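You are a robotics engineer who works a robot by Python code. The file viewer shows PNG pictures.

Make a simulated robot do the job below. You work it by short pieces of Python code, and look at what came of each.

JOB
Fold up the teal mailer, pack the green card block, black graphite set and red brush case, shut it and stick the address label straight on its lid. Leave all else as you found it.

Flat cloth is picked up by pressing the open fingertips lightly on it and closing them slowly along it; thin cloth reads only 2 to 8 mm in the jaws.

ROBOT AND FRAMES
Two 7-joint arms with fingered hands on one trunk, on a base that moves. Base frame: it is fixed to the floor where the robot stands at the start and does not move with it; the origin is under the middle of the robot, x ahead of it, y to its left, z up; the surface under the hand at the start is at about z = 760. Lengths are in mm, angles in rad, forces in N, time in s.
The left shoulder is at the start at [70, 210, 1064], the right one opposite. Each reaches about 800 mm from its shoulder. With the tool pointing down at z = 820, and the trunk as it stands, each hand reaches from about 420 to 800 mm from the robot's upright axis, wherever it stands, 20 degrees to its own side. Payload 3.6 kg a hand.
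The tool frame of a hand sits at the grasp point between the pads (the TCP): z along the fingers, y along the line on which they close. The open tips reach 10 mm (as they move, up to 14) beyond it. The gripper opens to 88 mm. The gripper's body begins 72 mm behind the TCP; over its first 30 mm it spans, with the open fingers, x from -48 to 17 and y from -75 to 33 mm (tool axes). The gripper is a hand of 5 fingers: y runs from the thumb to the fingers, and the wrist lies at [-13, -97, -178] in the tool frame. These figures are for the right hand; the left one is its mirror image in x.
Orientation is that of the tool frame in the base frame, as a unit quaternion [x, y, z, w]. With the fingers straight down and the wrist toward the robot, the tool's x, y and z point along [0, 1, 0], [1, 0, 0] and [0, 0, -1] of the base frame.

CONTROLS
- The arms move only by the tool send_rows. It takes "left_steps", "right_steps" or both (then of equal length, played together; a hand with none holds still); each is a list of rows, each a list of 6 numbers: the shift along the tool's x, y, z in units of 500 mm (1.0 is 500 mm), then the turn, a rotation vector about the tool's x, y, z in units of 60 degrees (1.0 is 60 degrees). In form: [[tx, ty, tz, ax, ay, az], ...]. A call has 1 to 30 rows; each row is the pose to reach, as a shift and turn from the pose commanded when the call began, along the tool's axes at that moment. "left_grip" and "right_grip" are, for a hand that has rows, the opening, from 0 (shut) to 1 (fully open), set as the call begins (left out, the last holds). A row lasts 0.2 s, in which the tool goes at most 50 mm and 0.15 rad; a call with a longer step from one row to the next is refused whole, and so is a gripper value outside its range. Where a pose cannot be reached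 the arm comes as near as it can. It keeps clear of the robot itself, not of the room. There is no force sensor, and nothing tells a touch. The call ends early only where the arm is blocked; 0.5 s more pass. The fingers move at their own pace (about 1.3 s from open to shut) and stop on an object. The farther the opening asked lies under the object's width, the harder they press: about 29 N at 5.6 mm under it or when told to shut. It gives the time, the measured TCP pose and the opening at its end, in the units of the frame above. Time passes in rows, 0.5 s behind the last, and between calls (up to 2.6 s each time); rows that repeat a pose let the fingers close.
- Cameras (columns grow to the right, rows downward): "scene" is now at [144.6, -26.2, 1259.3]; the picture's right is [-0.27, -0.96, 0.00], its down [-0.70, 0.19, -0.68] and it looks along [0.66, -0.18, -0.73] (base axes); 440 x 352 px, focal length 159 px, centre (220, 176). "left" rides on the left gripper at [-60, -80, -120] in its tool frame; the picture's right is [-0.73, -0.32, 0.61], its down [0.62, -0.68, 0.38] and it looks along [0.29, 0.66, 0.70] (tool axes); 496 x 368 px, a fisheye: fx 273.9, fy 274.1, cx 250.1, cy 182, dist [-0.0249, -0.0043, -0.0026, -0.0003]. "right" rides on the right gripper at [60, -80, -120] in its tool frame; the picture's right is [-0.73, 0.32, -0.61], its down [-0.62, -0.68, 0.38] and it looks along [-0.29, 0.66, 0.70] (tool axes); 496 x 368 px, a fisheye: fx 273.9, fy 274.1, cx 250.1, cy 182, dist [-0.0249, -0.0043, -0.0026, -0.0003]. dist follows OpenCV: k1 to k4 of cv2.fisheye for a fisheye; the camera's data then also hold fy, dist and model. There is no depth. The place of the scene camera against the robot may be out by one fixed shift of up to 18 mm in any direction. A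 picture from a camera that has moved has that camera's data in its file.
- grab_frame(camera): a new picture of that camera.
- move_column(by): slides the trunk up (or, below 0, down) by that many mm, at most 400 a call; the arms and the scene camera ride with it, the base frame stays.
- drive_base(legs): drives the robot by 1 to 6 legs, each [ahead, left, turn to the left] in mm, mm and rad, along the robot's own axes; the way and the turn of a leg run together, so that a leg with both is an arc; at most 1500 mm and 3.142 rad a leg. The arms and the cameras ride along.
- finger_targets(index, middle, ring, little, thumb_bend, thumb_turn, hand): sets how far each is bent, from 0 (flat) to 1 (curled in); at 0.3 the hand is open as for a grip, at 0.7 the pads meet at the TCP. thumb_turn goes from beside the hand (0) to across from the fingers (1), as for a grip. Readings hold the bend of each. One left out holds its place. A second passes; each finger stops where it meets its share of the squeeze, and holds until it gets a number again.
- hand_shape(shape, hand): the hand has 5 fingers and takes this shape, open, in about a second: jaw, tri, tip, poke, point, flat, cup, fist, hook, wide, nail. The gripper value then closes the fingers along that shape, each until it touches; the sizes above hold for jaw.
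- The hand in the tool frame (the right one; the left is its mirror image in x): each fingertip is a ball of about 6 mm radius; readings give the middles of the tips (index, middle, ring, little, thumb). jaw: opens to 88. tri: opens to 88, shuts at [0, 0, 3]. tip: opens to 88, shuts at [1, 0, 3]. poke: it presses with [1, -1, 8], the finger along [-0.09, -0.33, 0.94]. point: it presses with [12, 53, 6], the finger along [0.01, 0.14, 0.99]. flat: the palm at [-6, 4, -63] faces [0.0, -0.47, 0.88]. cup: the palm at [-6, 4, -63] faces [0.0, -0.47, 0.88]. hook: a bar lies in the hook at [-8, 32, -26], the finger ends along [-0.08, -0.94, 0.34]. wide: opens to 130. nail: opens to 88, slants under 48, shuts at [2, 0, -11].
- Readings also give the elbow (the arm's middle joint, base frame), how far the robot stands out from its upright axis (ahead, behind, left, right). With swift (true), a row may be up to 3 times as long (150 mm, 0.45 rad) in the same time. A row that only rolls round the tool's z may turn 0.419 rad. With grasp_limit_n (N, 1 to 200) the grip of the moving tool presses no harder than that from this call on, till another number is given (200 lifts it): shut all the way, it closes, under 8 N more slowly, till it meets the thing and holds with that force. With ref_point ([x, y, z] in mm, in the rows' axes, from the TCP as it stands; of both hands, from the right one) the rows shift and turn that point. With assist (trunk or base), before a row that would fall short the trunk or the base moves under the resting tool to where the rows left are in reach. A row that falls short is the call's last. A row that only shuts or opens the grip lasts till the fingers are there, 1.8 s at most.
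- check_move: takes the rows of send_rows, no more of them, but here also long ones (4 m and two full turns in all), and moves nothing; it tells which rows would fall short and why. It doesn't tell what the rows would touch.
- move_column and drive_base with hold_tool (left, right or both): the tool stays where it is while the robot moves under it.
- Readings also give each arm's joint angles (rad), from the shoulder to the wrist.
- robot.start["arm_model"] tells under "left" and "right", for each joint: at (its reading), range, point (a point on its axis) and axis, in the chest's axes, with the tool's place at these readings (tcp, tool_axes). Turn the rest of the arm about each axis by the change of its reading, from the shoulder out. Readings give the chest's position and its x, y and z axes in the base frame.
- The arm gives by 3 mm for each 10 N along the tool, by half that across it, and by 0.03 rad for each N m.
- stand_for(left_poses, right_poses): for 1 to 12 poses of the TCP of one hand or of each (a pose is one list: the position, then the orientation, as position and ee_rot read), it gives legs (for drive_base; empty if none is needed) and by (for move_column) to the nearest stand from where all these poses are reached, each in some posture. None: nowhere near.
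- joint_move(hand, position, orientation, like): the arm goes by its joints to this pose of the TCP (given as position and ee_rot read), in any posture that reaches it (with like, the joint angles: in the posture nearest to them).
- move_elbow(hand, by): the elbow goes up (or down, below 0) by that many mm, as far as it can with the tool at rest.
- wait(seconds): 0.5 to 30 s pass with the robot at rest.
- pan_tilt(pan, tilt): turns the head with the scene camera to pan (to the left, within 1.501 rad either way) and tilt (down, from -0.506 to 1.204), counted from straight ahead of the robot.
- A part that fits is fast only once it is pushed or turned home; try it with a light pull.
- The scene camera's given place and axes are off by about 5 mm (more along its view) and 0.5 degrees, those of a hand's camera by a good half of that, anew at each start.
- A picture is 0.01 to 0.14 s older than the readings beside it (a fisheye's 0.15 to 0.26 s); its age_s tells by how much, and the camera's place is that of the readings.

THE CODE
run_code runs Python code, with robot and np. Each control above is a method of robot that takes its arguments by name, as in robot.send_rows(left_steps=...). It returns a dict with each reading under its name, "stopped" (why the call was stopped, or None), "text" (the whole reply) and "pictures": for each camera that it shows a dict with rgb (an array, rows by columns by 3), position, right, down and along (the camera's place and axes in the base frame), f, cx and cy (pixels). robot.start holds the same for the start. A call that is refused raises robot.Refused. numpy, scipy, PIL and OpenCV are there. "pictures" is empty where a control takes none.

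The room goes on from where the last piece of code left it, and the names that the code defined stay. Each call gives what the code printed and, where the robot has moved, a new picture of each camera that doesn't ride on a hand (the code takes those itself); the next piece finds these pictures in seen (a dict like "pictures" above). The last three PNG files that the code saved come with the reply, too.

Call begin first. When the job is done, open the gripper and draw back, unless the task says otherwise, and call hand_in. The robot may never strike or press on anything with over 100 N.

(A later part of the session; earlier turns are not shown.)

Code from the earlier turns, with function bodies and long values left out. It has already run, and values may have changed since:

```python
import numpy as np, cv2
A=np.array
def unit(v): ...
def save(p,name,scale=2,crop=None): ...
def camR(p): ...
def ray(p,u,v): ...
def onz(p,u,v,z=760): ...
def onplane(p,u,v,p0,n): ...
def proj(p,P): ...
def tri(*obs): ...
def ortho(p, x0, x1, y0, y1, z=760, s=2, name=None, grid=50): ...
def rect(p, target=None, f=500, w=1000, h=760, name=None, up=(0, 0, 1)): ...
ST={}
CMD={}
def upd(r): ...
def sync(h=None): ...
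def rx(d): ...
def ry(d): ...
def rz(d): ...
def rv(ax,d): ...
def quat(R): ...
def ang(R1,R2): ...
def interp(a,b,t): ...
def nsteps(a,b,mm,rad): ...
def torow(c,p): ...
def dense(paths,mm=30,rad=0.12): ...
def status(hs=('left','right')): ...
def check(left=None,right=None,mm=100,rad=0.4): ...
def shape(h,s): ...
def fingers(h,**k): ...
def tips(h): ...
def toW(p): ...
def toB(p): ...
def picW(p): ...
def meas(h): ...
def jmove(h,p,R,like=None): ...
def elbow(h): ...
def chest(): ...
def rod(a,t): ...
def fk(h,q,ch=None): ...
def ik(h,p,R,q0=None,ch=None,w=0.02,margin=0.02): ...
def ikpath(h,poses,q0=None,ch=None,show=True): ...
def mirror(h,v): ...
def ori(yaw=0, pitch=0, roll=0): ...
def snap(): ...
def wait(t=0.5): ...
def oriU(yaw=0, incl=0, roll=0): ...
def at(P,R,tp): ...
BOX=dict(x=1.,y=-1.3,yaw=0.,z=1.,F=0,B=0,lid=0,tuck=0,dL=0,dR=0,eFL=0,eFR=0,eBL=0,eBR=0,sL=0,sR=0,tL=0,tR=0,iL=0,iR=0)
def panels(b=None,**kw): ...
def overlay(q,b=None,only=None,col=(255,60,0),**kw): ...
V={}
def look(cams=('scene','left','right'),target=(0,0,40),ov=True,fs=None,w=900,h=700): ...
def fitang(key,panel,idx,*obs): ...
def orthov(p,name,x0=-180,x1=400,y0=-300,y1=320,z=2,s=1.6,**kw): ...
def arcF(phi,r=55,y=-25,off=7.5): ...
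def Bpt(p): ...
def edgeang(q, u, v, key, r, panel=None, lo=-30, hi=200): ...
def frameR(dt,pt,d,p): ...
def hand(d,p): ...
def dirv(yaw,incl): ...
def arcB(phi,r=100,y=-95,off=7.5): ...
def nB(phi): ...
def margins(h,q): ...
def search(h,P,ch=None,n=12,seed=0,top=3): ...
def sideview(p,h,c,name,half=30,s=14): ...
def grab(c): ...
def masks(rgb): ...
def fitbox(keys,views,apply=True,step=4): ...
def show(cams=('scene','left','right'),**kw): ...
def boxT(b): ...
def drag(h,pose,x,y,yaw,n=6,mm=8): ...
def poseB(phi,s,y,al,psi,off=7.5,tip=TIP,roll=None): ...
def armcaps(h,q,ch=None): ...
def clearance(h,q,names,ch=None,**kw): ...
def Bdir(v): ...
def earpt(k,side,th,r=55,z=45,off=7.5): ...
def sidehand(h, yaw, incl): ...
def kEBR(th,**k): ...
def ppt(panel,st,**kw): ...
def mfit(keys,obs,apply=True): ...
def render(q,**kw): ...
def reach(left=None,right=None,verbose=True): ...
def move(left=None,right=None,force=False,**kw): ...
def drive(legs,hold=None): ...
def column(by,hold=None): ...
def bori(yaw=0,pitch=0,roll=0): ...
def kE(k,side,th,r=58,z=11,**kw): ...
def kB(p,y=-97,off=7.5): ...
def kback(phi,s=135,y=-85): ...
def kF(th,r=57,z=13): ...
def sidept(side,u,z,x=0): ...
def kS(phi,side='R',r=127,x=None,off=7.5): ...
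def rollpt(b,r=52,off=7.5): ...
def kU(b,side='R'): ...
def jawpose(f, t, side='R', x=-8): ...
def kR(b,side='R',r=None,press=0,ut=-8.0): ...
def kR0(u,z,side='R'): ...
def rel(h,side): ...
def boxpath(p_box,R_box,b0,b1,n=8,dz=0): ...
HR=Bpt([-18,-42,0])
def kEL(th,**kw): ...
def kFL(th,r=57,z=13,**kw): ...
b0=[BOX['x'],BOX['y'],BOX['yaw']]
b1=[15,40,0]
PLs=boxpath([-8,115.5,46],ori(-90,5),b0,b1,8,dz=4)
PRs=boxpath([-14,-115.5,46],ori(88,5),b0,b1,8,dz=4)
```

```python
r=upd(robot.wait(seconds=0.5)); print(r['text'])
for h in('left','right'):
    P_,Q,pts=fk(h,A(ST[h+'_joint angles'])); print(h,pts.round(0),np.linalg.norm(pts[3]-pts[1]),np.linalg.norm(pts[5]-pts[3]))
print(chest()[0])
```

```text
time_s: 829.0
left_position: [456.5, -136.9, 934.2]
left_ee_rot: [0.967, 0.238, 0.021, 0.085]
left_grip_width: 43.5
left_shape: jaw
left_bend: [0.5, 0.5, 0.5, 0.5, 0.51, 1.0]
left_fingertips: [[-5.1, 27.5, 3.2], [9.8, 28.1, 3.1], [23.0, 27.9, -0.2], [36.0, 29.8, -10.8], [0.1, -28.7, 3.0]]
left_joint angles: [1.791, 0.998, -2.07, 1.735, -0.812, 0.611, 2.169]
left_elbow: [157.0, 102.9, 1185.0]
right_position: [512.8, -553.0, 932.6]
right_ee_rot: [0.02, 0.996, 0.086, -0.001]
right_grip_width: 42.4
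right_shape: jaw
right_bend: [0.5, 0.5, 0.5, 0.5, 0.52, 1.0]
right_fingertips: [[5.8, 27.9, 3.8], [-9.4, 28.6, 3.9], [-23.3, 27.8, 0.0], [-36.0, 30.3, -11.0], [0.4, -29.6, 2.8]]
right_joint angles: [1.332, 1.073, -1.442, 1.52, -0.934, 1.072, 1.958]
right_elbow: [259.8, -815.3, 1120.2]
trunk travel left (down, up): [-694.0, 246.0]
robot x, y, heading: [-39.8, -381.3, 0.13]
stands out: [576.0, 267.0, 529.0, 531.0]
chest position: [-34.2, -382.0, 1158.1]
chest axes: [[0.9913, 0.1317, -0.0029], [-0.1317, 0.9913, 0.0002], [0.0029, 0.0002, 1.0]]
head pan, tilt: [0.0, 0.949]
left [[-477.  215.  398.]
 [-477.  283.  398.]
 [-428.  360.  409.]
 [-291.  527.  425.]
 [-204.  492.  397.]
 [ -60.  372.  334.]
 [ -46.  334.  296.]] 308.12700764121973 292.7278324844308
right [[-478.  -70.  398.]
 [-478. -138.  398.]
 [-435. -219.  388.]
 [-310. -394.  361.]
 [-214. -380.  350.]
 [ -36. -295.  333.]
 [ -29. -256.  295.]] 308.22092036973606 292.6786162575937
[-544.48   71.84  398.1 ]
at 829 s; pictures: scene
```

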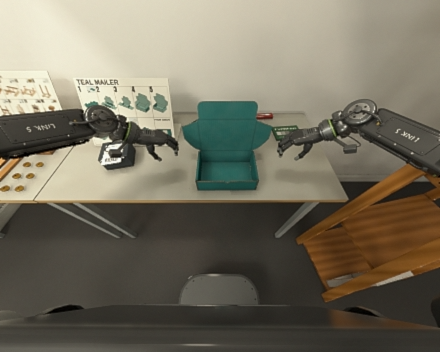

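```python
move(left=[(A([-170,400,190]),ori(-65,20))],right=[(A([-130,-200,200]),ori(60,10))],quiet=True)
status()
res=search('right',[(A([300,-295,160]),ori(-5,0)),(A([300,-295,10]),ori(-5,0)),(A([100,-295,160]),ori(-5,0))],ch=(A([-370,-25,398.]),rz(10)),top=3)
```

```text
left p [-167.86  399.08  190.6 ] err [ 2.14 -0.92  0.6 ] rot err 0.004 w 43.6 q [1.792, 1.763, -2.0, 2.004, -0.733, 0.899, 1.827]
right p [-129.64 -202.09  200.5 ] err [ 0.36 -2.09  0.5 ] rot err 0.003 w 42.4 q [1.318, 1.553, -1.449, 2.107, -1.127, 0.775, 2.407]
margin 0.18
    [ 1.61  1.05 -1.82  1.48 -2.04  0.9  -2.22] elb [ -49. -437.  399.] wr [ 202. -299.  338.]
    [ 1.26  0.9  -1.8   1.24 -2.25  0.62 -2.07] elb [ -31. -405.  329.] wr [ 202. -299.  188.]
    [ 1.33  1.57 -1.57  2.34 -2.35  1.12 -1.9 ] elb [-186. -517.  392.] wr [   2. -299.  338.]
margin 0.18
    [ 1.16  1.03 -1.18  1.48 -2.21  1.1  -2.37] elb [ -56. -436.  338.] wr [ 202. -299.  338.]
    [ 1.07  0.91 -1.47  1.24 -2.32  0.72 -2.2 ] elb [ -45. -408.  300.] wr [ 202. -299.  188.]
    [ 1.13  1.57 -1.37  2.34 -2.35  1.12 -1.9 ] elb [-186. -517.  392.] wr [   2. -299.  338.]
margin 0.18
    [ 1.83  1.   -2.16  1.48  1.19 -0.78  0.99] elb [ -43. -428.  432.] wr [ 202. -299.  338.]
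    [ 1.29  0.9  -1.84  1.24  0.9  -0.61  1.09] elb [ -30. -404.  332.] wr [ 202. -299.  188.]
    [ 1.36  1.57 -1.59  2.34  0.79 -1.12  1.24] elb [-186. -517.  392.] wr [   2. -299.  338.]
at 831 s; pictures: scene
```

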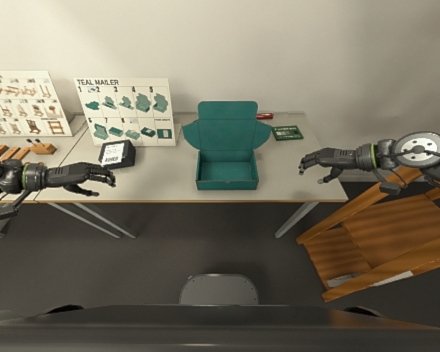

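```python
tgt=(A([-60,-230,200]),ori(10,5))
q,e,a,pts=ik('right',*tgt,q0=[1.4,1.2,-1.6,2.0,1.0,-1.0,0.9]); print(q,e,pts[3])
move(right=(A([-80,-230,200]),ori(60,10)),quiet=True)
q0=A(ST['right_joint angles'])
print([fk('right',q0+(q-q0)*t)[0].round().tolist() for t in np.linspace(0,1,7)],[fk('right',q0+(q-q0)*t)[2][3].round().tolist() for t in (0,0.5,1)])
jmove('right',*tgt,like=q)
print(elbow('right'))
```

```text
[ 1.43  1.41 -1.52  2.15  1.03 -0.91  0.74] 0.00025277406423065144 [-402.77 -435.58  389.39]
[[-83.0, -230.0, 202.0], [-49.0, -182.0, 257.0], [-15.0, -171.0, 303.0], [13.0, -187.0, 320.0], [21.0, -212.0, 299.0], [-1.0, -229.0, 251.0], [-60.0, -230.0, 200.0]] [[-411.0, -437.0, 386.0], [-407.0, -437.0, 388.0], [-403.0, -436.0, 389.0]]
right p [ -60.81 -231.28  198.1 ] err [-0.81 -1.28 -1.9 ] rot err 0.005 w 42.5 q [1.534, 1.422, -1.616, 2.164, 1.045, -0.915, 0.745]
[-405.42 -434.68  388.9 ]
at 835 s; pictures: scene
```

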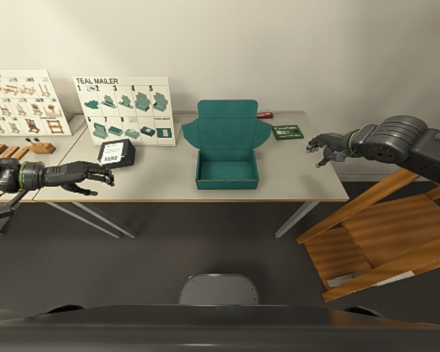

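```python
move(right=(A([-60,-260,200]),ori(10,5)),quiet=True)
drive([[170,0,0]])
print(elbow('right'),elbow('left'))
move(right=(A([200,-310,150]),ori(5,-5)),quiet=True); wait(0.5)
g1=grab('right'); print(elbow('right'))
move(right=(A([250,-215,170]),ori(-5,0)),quiet=True); wait(0.5)
g2=grab('right'); print(elbow('right'))
ortho(g1,200,520,-420,-40,z=14,s=2.4,name='o1.png'); ortho(g2,200,520,-420,-40,z=14,s=2.4,name='o2.png')
G1=rect(g1,target=[320,-260,5],f=650,w=1000,h=760,name='g1.png')
```

```text
drive None chest [-374.33   72.98  392.8 ] heading 0.0
[-248.71 -441.22  389.6 ] [-337.78  587.48  368.8 ]
[-165.02 -409.23  375.9 ]
[-103.17 -365.45  380.  ]
at 841 s; pictures: scene, o1.png, o2.png, g1.png
```

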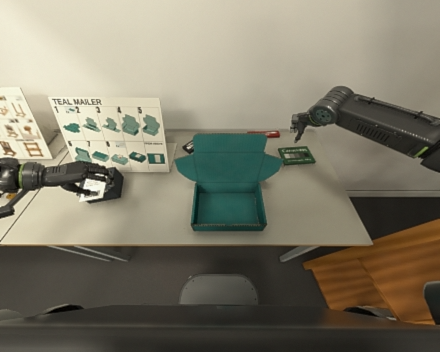

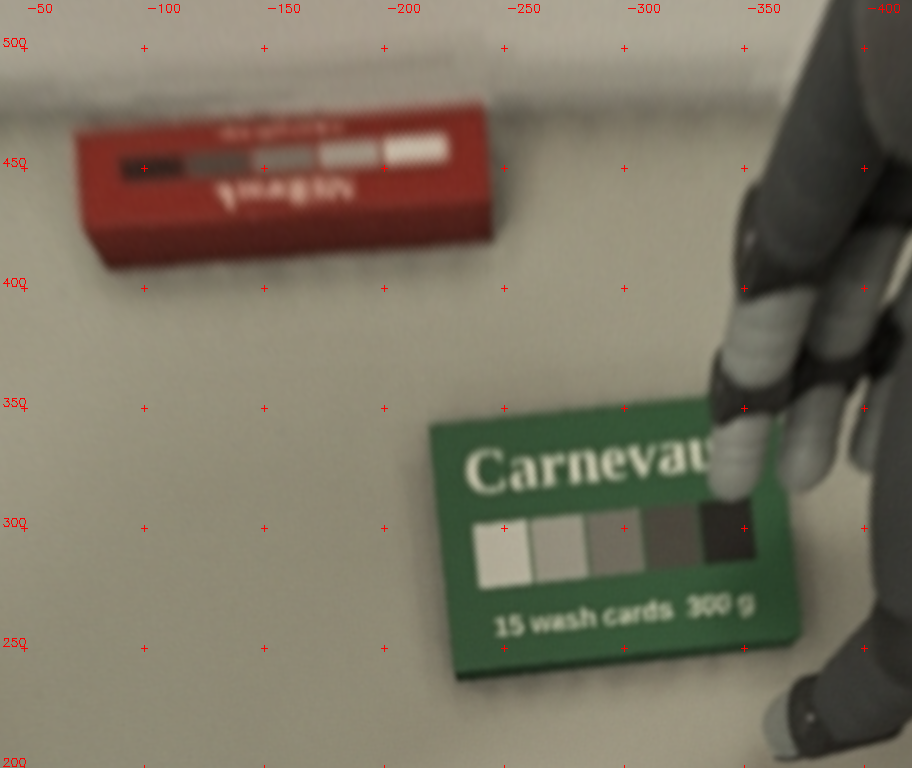

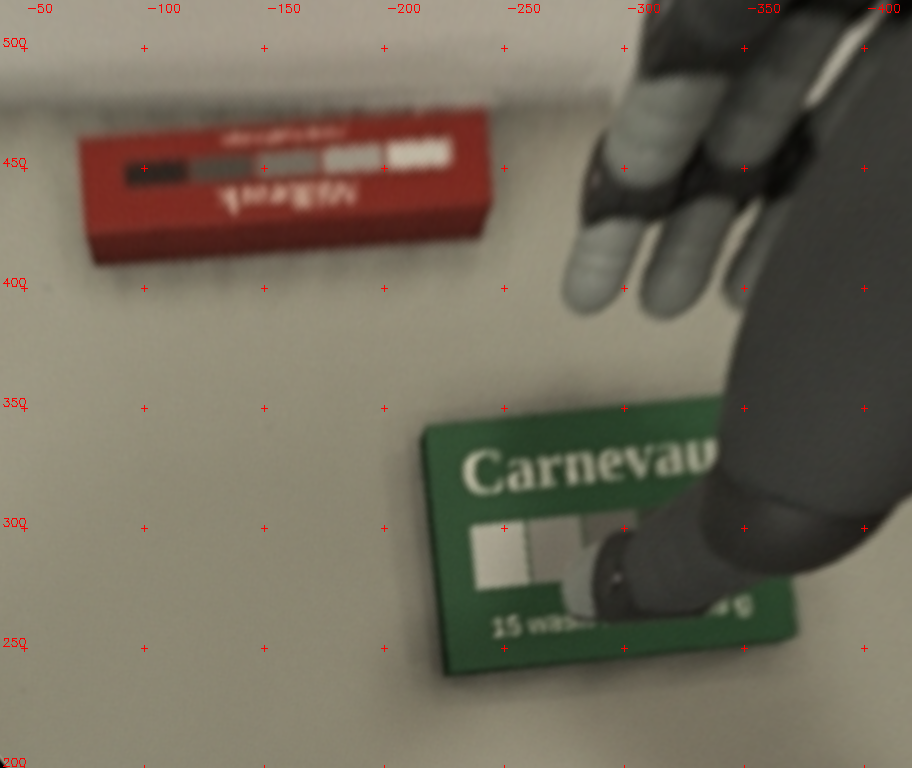

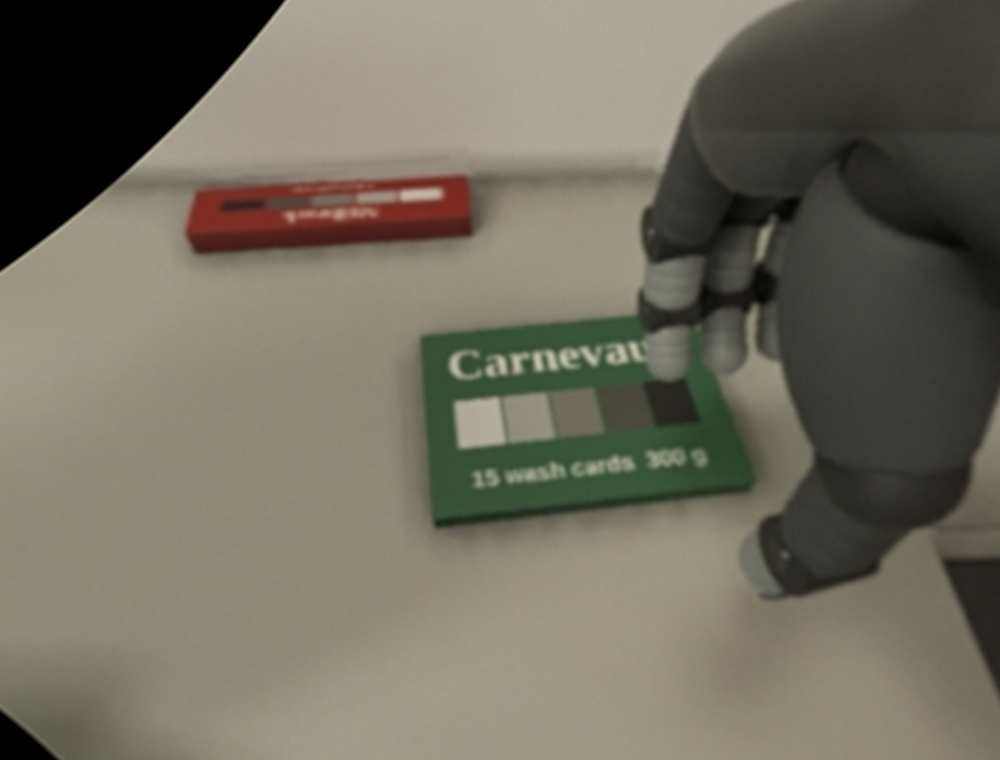

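```python
def opx(g,col,row,x1=520,y1=-40,s=2.4,z=14):
    u,v=proj(g,A([x1-row/s,y1-col/s,z])); return (g,u,v)
for n,a,b in [('G far-left',(430,425),(427,428)),('G near-left',(455,673),(449,674)),('G near-right',(800,637),(798,634)),('R far-left',(75,132),(79,140)),('R far-right',(484,104),(486,110)),('R near-left top',(83,228),(88,234)),('R near-right top',(492,200),(492,204)),('R near-left bot',(108,268),(96,264)),('R near-right bot',(494,240),(481,238))]:
    print(n,*tri(opx(g1,*a),opx(g2,*b)))
move(right=(A([299,-296,90]),ori(6,0)),quiet=True)
shape('right','wide')
for g in (1,0.92,0.8,0.74):
    move(right=CMD['right'],rg=g,quiet=True); wait(0.5); print(g,ST['right_grip_width'],ST['right_fingertips'])
move(right=CMD['right'],rg=0.95)
```

```text
G far-left [ 343.82 -218.76   11.78] [0.7, 0.7]
G near-left [ 241.11 -228.88    8.72] [0.8, 0.8]
G near-right [ 256.86 -375.47    9.84] [0.3, 0.3]
R far-left [458.91 -74.03  17.73] [0.8, 0.8]
R far-right [ 472.16 -241.8    16.63] [0.6, 0.6]
R near-left top [419.02 -77.89  18.61] [0.5, 0.5]
R near-right top [ 435.26 -245.01   14.47] [0.5, 0.5]
R near-left bot [421.18 -77.     1.4 ] [0.4, 0.4]
R near-right bot [ 433.6  -245.22    0.72] [0.8, 0.8]
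right wide [0.14, 0.16, 0.17, 0.06, 0.0, 1.0] [[6.0, 69.5, -11.5], [-10.5, 70.0, -10.4], [-23.4, 65.5, -9.9], [-37.9, 61.5, -28.0], [-0.3, -70.2, -12.5]]
1 130.3 [[6.0, 70.0, -12.5], [-9.3, 71.1, -11.3], [-22.6, 71.6, -13.6], [-37.7, 65.5, -32.2], [0.2, -70.0, -13.0]]
0.92 120.6 [[4.7, 66.2, -7.8], [-8.5, 66.2, -7.2], [-23.3, 65.2, -11.0], [-37.4, 61.5, -27.1], [0.4, -66.4, -9.2]]
0.8 104.1 [[4.6, 57.4, -1.7], [-8.8, 58.1, -1.2], [-23.6, 58.2, -4.2], [-36.7, 55.9, -21.3], [0.4, -57.8, -2.8]]
0.74 97.1 [[4.1, 53.2, 0.2], [-9.0, 54.2, 1.1], [-23.5, 55.7, -2.7], [-36.4, 51.9, -19.1], [0.1, -54.3, -0.8]]
right p [ 297.77 -296.81   91.1 ] err [-1.23 -0.81  1.1 ] rot err 0.003 w 123.9 q [1.349, 0.827, -1.602, 1.007, 1.464, -0.681, 0.131]
at 850 s; pictures: scene
```

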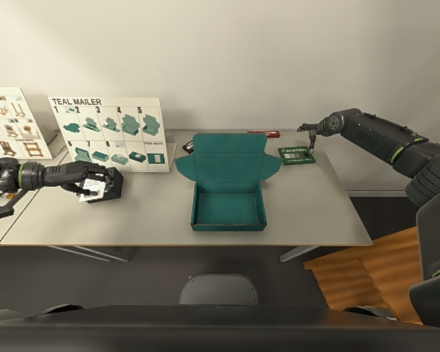

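```python
GC=A([300.3,-297.1,0]); RG=ori(5.9,0)
move(right=(GC+A([0,0,35]),RG),rg=0.93,mm=20,quiet=True)
move(right=(GC+A([0,0,6]),RG),mm=8); wait(0.5)
print(tips('right'))
g=grab('right'); q=rect(g,target=GC+A([0,0,5]),f=600,w=1000,h=760,name='g1.png')
```

```text
right p [ 299.43 -295.72    8.4 ] err [-0.87  1.38  2.4 ] rot err 0.002 w 121.0 q [1.171, 0.684, -1.527, 0.747, 1.552, -0.553, -0.059]
[[ 364.49 -284.8    15.81]
 [ 366.69 -297.34   15.42]
 [ 368.62 -311.82   18.53]
 [ 363.98 -326.46   35.57]
 [ 233.07 -302.99   17.39]]
at 854 s; pictures: scene, g1.png
```

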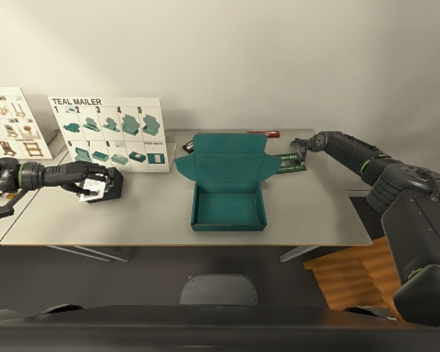

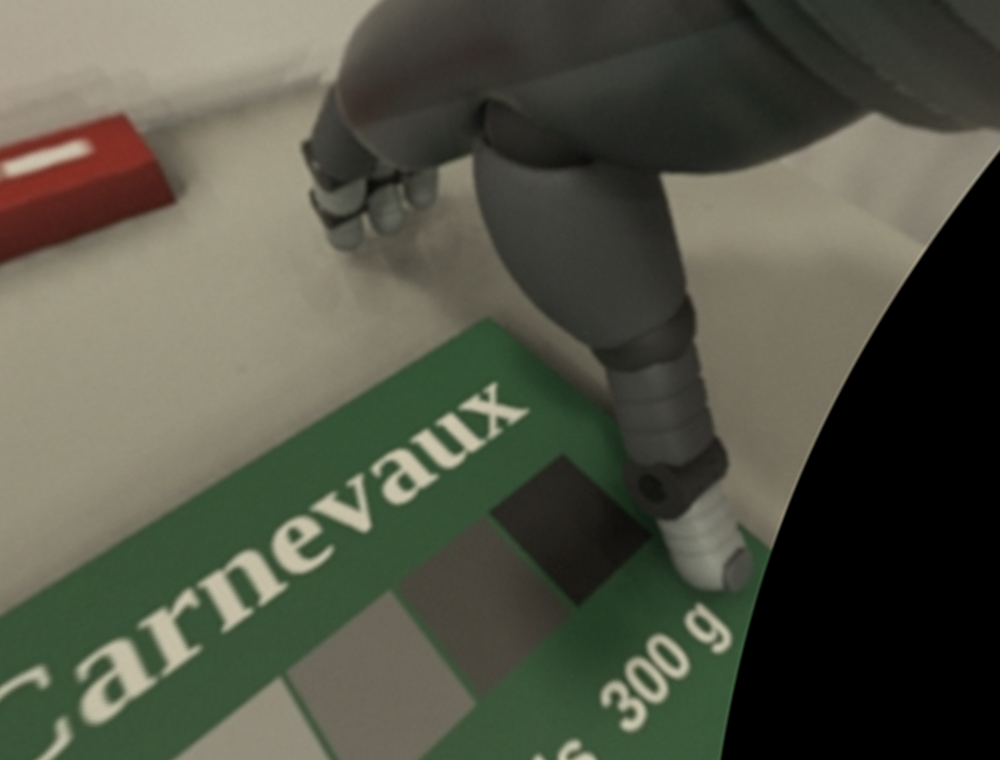

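```python
print('corner',onz(q,488,318,10),onz(q,0,612,10),onz(q,770,545,10), g['position'], g.get('age_s'))
s0=grab('scene')
move(right=(GC+A([0,0,120]),RG),mm=20); wait(0.6)
g3=grab('right'); s1=grab('scene')
ortho(g3,150,520,-420,-40,z=10,s=2.2,name='o1.png')
ortho(s1,150,520,-420,-40,z=10,s=2.2,name='o2.png'); ortho(s0,150,520,-420,-40,z=10,s=2.2,name='o3.png')
print(chest())
```

```text
corner [ 317.33 -303.86   10.  ] [ 299.55 -182.23   10.  ] [ 229.73 -319.13   10.  ] [ 216.02 -244.2   128.8 ] 0.154
right p [ 299.96 -297.    120.7 ] err [-0.34  0.1   0.7 ] rot err 0.002 w 122.0 q [1.381, 0.845, -1.557, 1.038, 1.44, -0.75, 0.141]
(array([-374.46,   73.51,  393.8 ]), array([[ 1., -0.,  0.],
       [ 0.,  1.,  0.],
       [-0., -0.,  1.]]))
at 856 s; pictures: scene, o1.png, o2.png, o3.png
```

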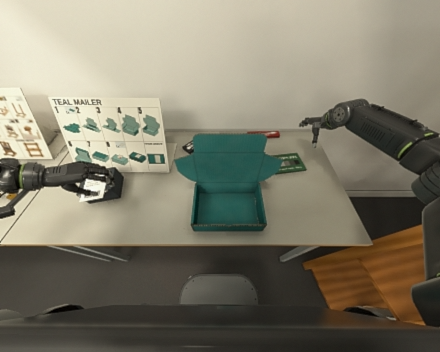

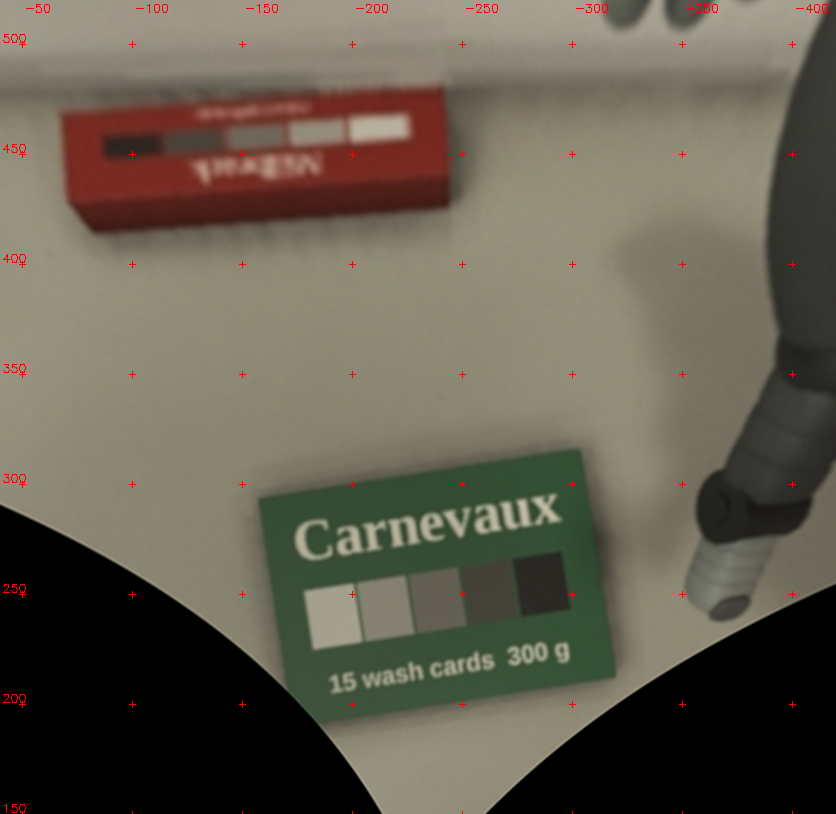

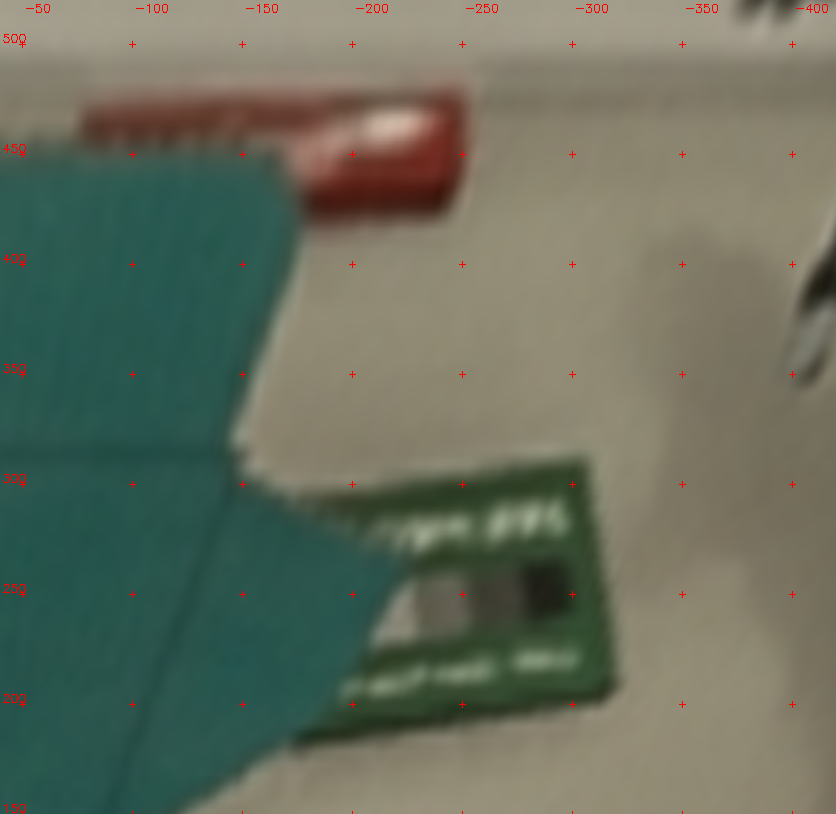

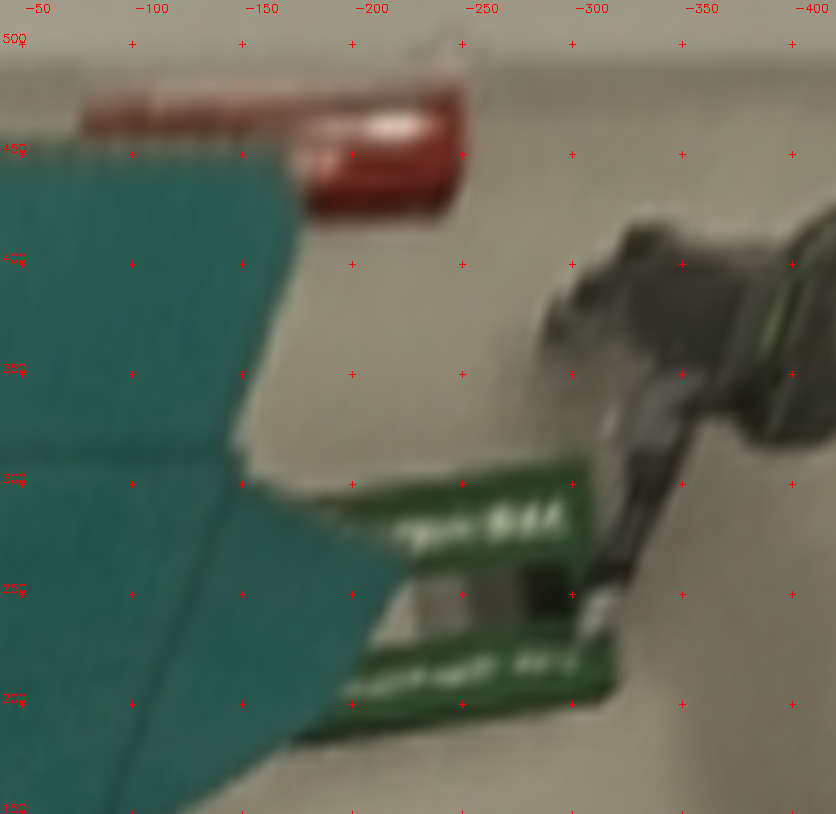

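```python
GC=A([253.,-238.6,0]); RG=ori(8.6,0)
move(right=(GC+A([0,0,110]),RG),quiet=True)
move(right=(GC+A([0,0,35]),RG),mm=20); wait(0.5)
g=grab('right'); ortho(g,150,400,-360,-120,z=10,s=3,name='o1.png')
print(tips('right'))
```

```text
right p [ 253.07 -236.55   36.3 ] err [0.07 2.05 1.3 ] rot err 0.005 w 122.0 q [1.267, 0.874, -1.686, 1.286, 1.15, -0.576, 0.515]
[[ 317.64 -222.71   44.55]
 [ 320.41 -235.14   44.1 ]
 [ 322.95 -249.53   47.14]
 [ 318.87 -264.46   64.07]
 [ 187.16 -246.72   45.27]]
at 859 s; pictures: scene, o1.png
```

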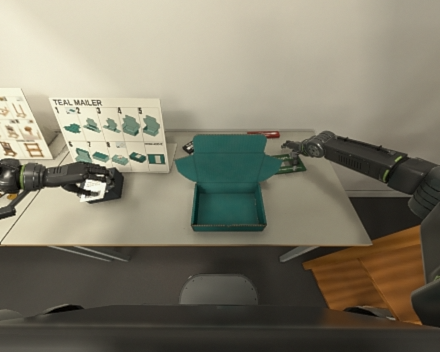

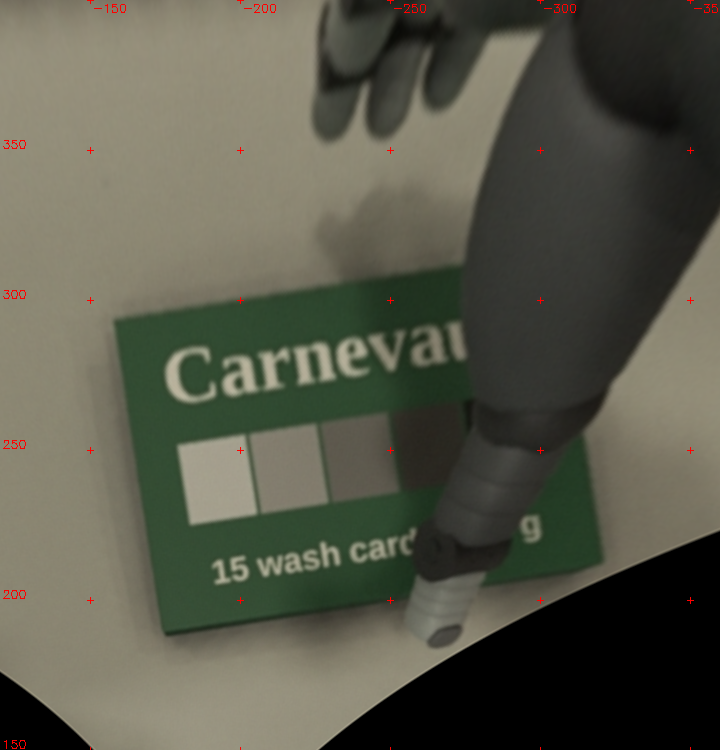

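```python
move(right=(GC+A([0,-1,3]),RG),mm=8); wait(0.5)
g=grab('right'); q=rect(g,target=GC+A([0,0,5]),f=600,w=1000,h=760,name='g1.png')
print(tips('right'))
```

```text
right p [ 252.66 -238.81    3.8 ] err [-0.34  0.79  0.8 ] rot err 0.005 w 122.0 q [1.204, 0.834, -1.684, 1.21, 1.143, -0.513, 0.499]
[[ 317.38 -224.69   11.55]
 [ 320.14 -237.12   11.1 ]
 [ 322.69 -251.51   14.14]
 [ 318.61 -266.45   31.07]
 [ 186.89 -248.7    12.27]]
at 861 s; pictures: scene, g1.png
```

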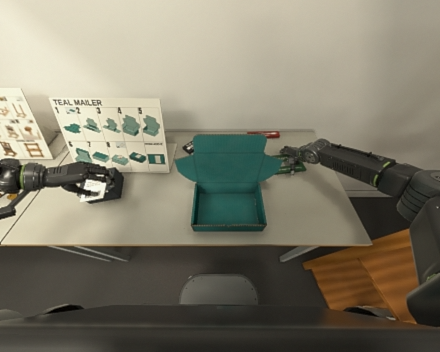

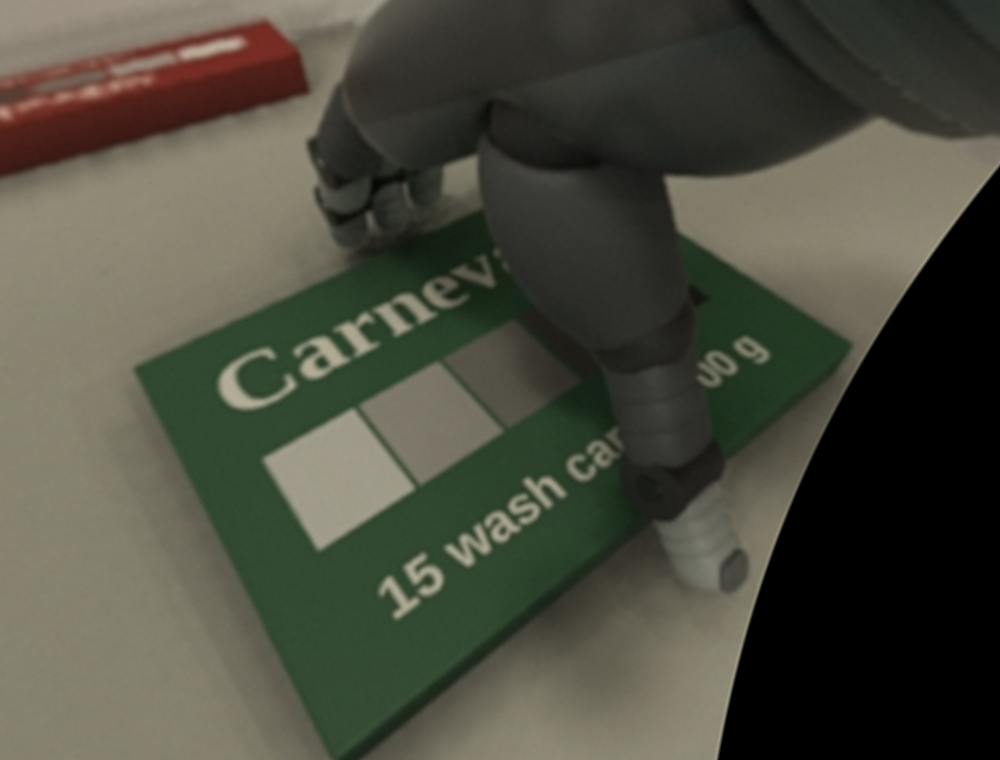

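```python
move(right=CMD['right'],rg=0.6,grasp_limit_n=20); wait(0.6)
print(ST['right_grip_width'],ST['right_fingertips']); print(tips('right'))
move(right=(GC+A([0,-1,30]),RG),mm=6); wait(0.5)
print(ST['right_grip_width'],ST['right_fingertips'])
g=grab('right'); q=rect(g,target=GC+A([0,0,25]),f=600,w=1000,h=760,name='g1.png')
```

```text
right p [ 253.17 -238.78    6.8 ] err [0.17 0.82 3.8 ] rot err 0.005 w 98.2 q [1.208, 0.834, -1.684, 1.21, 1.147, -0.517, 0.494]
97.4 [[5.0, 54.7, -1.2], [-9.7, 53.9, 1.9], [-23.8, 55.2, -1.9], [-35.4, 46.7, -16.2], [0.3, -57.9, -2.6]]
[[ 306.45 -225.66    8.33]
 [ 307.83 -240.31    5.17]
 [ 311.19 -254.08    8.91]
 [ 304.47 -266.86   23.15]
 [ 195.77 -246.92    9.49]]
right p [ 252.64 -239.01   31.1 ] err [-0.36  0.59  1.1 ] rot err 0.005 w 96.5 q [1.246, 0.876, -1.665, 1.281, 1.141, -0.574, 0.508]
96.5 [[5.0, 54.7, -1.2], [-9.4, 54.8, 1.2], [-22.9, 54.4, -2.3], [-35.4, 46.7, -16.2], [0.3, -57.9, -2.6]]
at 865 s; pictures: scene, g1.png
```

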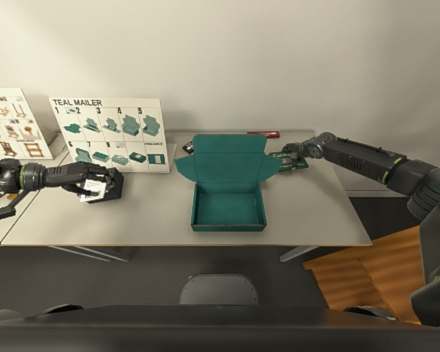

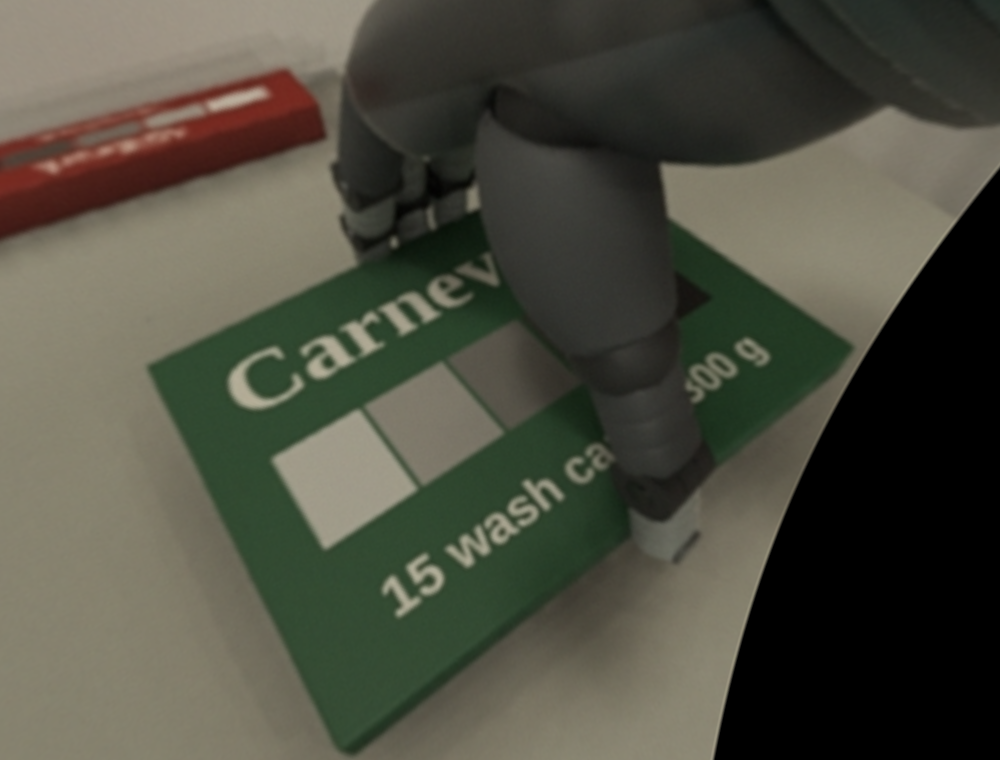

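```python
move(right=(GC+A([-10,-10,40]),ori(3,0)),mm=10,rad=0.04,quiet=True)
drive([[-130,0,0]])
print(ST['right_grip_width'],meas('right')[0])
RP=bori(0)
P=[(A([20,-235,60]),RP),(A([10,-215,112]),RP),(Bpt([-2,0,109]),RP)]
print(reach(right=P+[(Bpt([0,0,8]),RP)]))
move(right=P,mm=15,rad=0.05); wait(0.5)
print(elbow('right'))
look(target=Bpt([0,0,60]),fs=dict(left=620,right=420))
```

```text
drive None chest [-503.27   72.98  395.9 ] heading -0.2
96.6 [ 114.07 -249.13   43.1 ]
True
right p [ 14.8   42.72 111.2 ] err [ 0.2  -0.59 -0.8 ] rot err 0.004 w 96.3 q [1.576, 0.424, -1.923, 1.871, 0.78, -1.239, 1.696]
[-142.65 -242.02  389.5 ]
at 875 s; pictures: scene, scene.png, left.png, right.png
```

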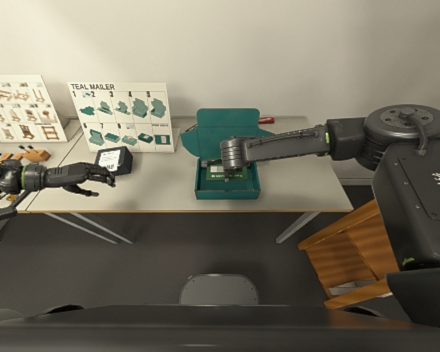

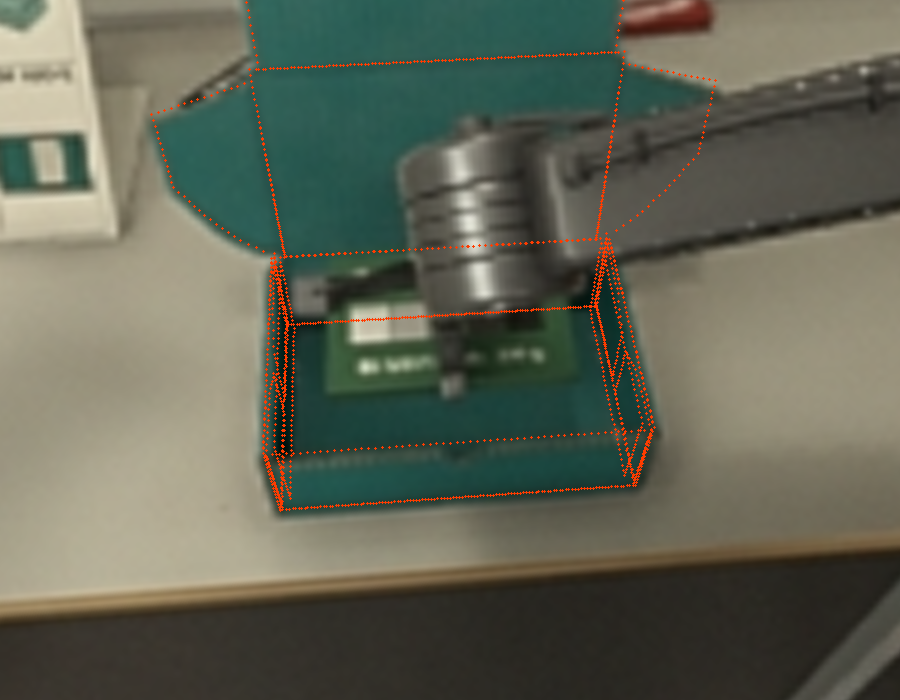

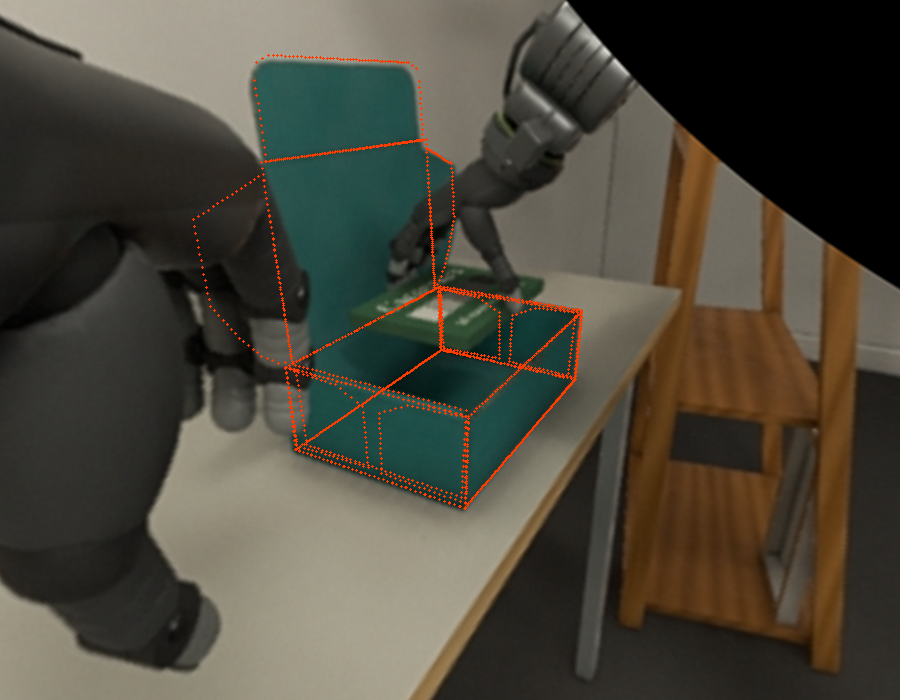

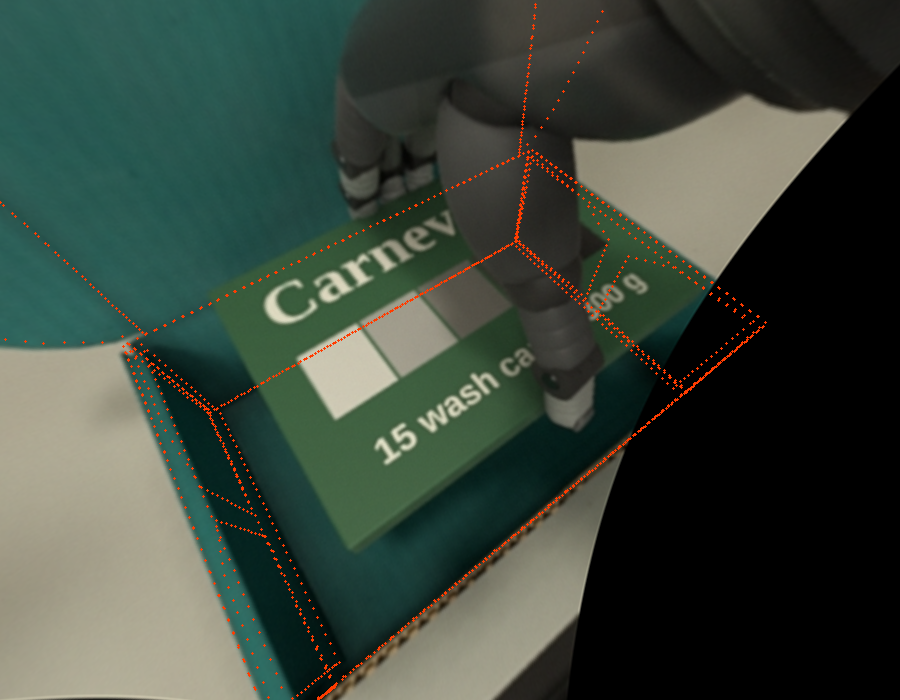

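```python
move(right=(Bpt([-1,0,25]),RP),mm=15)
move(right=(Bpt([-1,0,7]),RP),mm=5)
move(right=CMD['right'],rg=0.85); wait(0.6); print(ST['right_fingertips'])
move(right=[(Bpt([-1,0,30]),RP)],mm=8,quiet=True)
move(right=[(Bpt([-1,0,112]),RP)],mm=20); wait(0.5)
look(cams=('scene','right'),target=Bpt([0,0,20]),fs=dict(left=620,right=420),ov=False)
```

```text
right p [14.03 43.02 28.3 ] err [-1.57 -0.28  0.3 ] rot err 0.003 w 96.0 q [1.422, 0.365, -2.009, 1.731, 0.614, -1.141, 1.77]
right p [14.18 43.4  12.1 ] err [-1.42  0.1   2.1 ] rot err 0.003 w 96.0 q [1.386, 0.356, -2.016, 1.695, 0.581, -1.121, 1.777]
right p [14.   44.33 10.2 ] err [-1.6   1.03  0.2 ] rot err 0.003 w 110.6 q [1.381, 0.354, -2.018, 1.693, 0.576, -1.121, 1.778]
[[6.1, 60.3, -5.0], [-9.4, 60.4, -3.2], [-23.3, 61.5, -6.9], [-36.2, 58.5, -24.6], [-0.2, -62.2, -4.8]]
right p [ 15.5   43.43 113.4 ] err [-0.1   0.13 -1.6 ] rot err 0.004 w 110.1 q [1.574, 0.424, -1.918, 1.866, 0.782, -1.239, 1.688]
at 883 s; pictures: scene, scene.png, right.png
```

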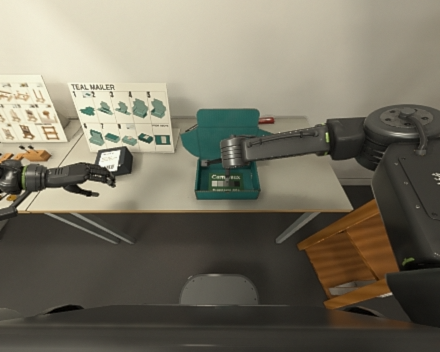

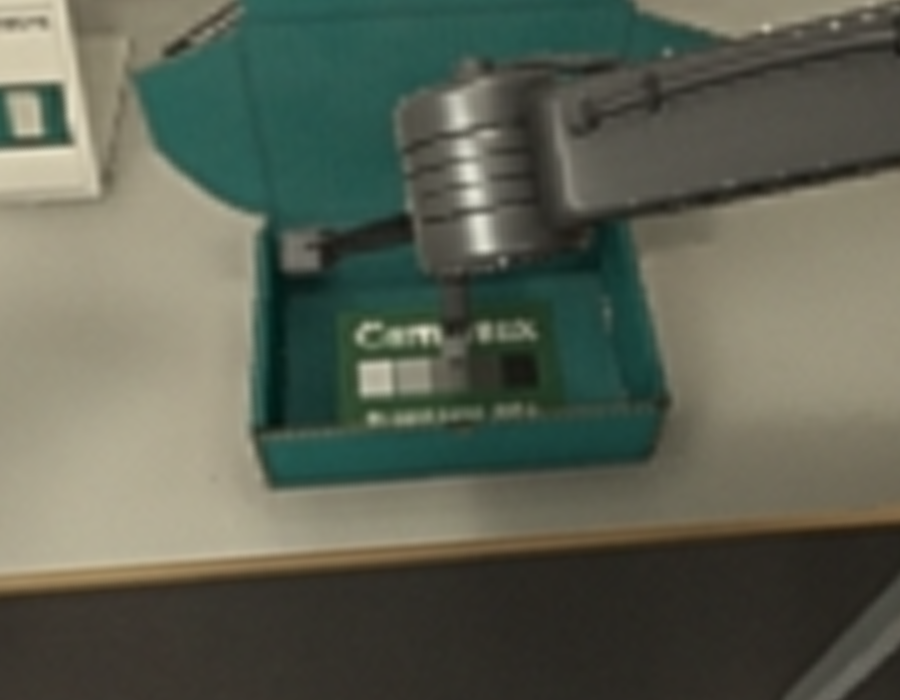

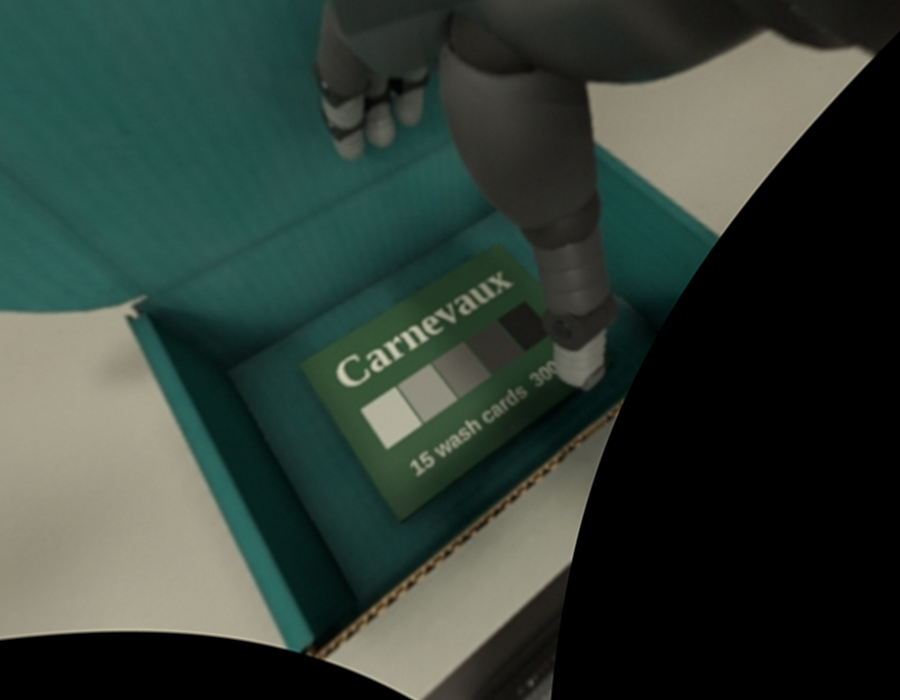

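```python
move(right=[(Bpt([-10,0,125]),RP),(A([-50,-200,170]),ori(15,5))],quiet=True); shape('right','jaw')
column(120)
print(meas('left')[0],meas('right')[0])
tgt=(A([-60,330,330]),ori(-15,10))
q,e,a,pts=ik('left',*tgt,q0=[1.4,1.2,-1.6,2.0,1.0,-1.0,0.9]); print(q,e,pts[3])
q0=A(ST['left_joint angles'])
print([fk('left',q0+(q-q0)*t)[0].round().tolist() for t in np.linspace(0,1,7)])
jmove('left',*tgt,like=q); wait(0.5)
l1=grab('left')
move(left=(A([50,290,330]),ori(5,5))); wait(0.5)
l2=grab('left')
L1=rect(l1,target=[300,280,80],f=600,w=1000,h=760,name='l1.png'); L2=rect(l2,target=[300,280,80],f=600,w=1000,h=760,name='l2.png')
```

```text
right jaw [0.3, 0.29, 0.29, 0.25, 0.27, 0.97] [[4.7, 50.5, 1.4], [-9.0, 51.2, 3.9], [-22.1, 51.6, -1.3], [-36.0, 51.1, -17.7], [0.6, -51.2, 1.7]]
column None chest [-503.06   73.76  516.  ]
[-125.67  400.    310.9 ] [ -47.66 -200.15  288.5 ]
[ 1.4   1.48 -1.51  2.39  0.88 -0.9   0.88] 0.0018613082140240254 [-378.95  587.49  508.15]
[[-128.0, 400.0, 312.0], [-77.0, 363.0, 364.0], [-37.0, 345.0, 405.0], [-9.0, 340.0, 420.0], [1.0, 341.0, 407.0], [-15.0, 338.0, 372.0], [-60.0, 330.0, 330.0]]
left p [-59.85 329.35 329.4 ] err [ 0.15 -0.65 -0.6 ] rot err 0.007 w 43.5 q [1.538, 1.499, -1.639, 2.402, 0.895, -0.888, 0.881]
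left p [ 47.93 287.38 331.2 ] err [-2.07 -2.62  1.2 ] rot err 0.004 w 43.5 q [1.557, 0.997, -1.602, 2.021, 0.855, -1.244, 1.243]
at 893 s; pictures: scene, l1.png, l2.png
```

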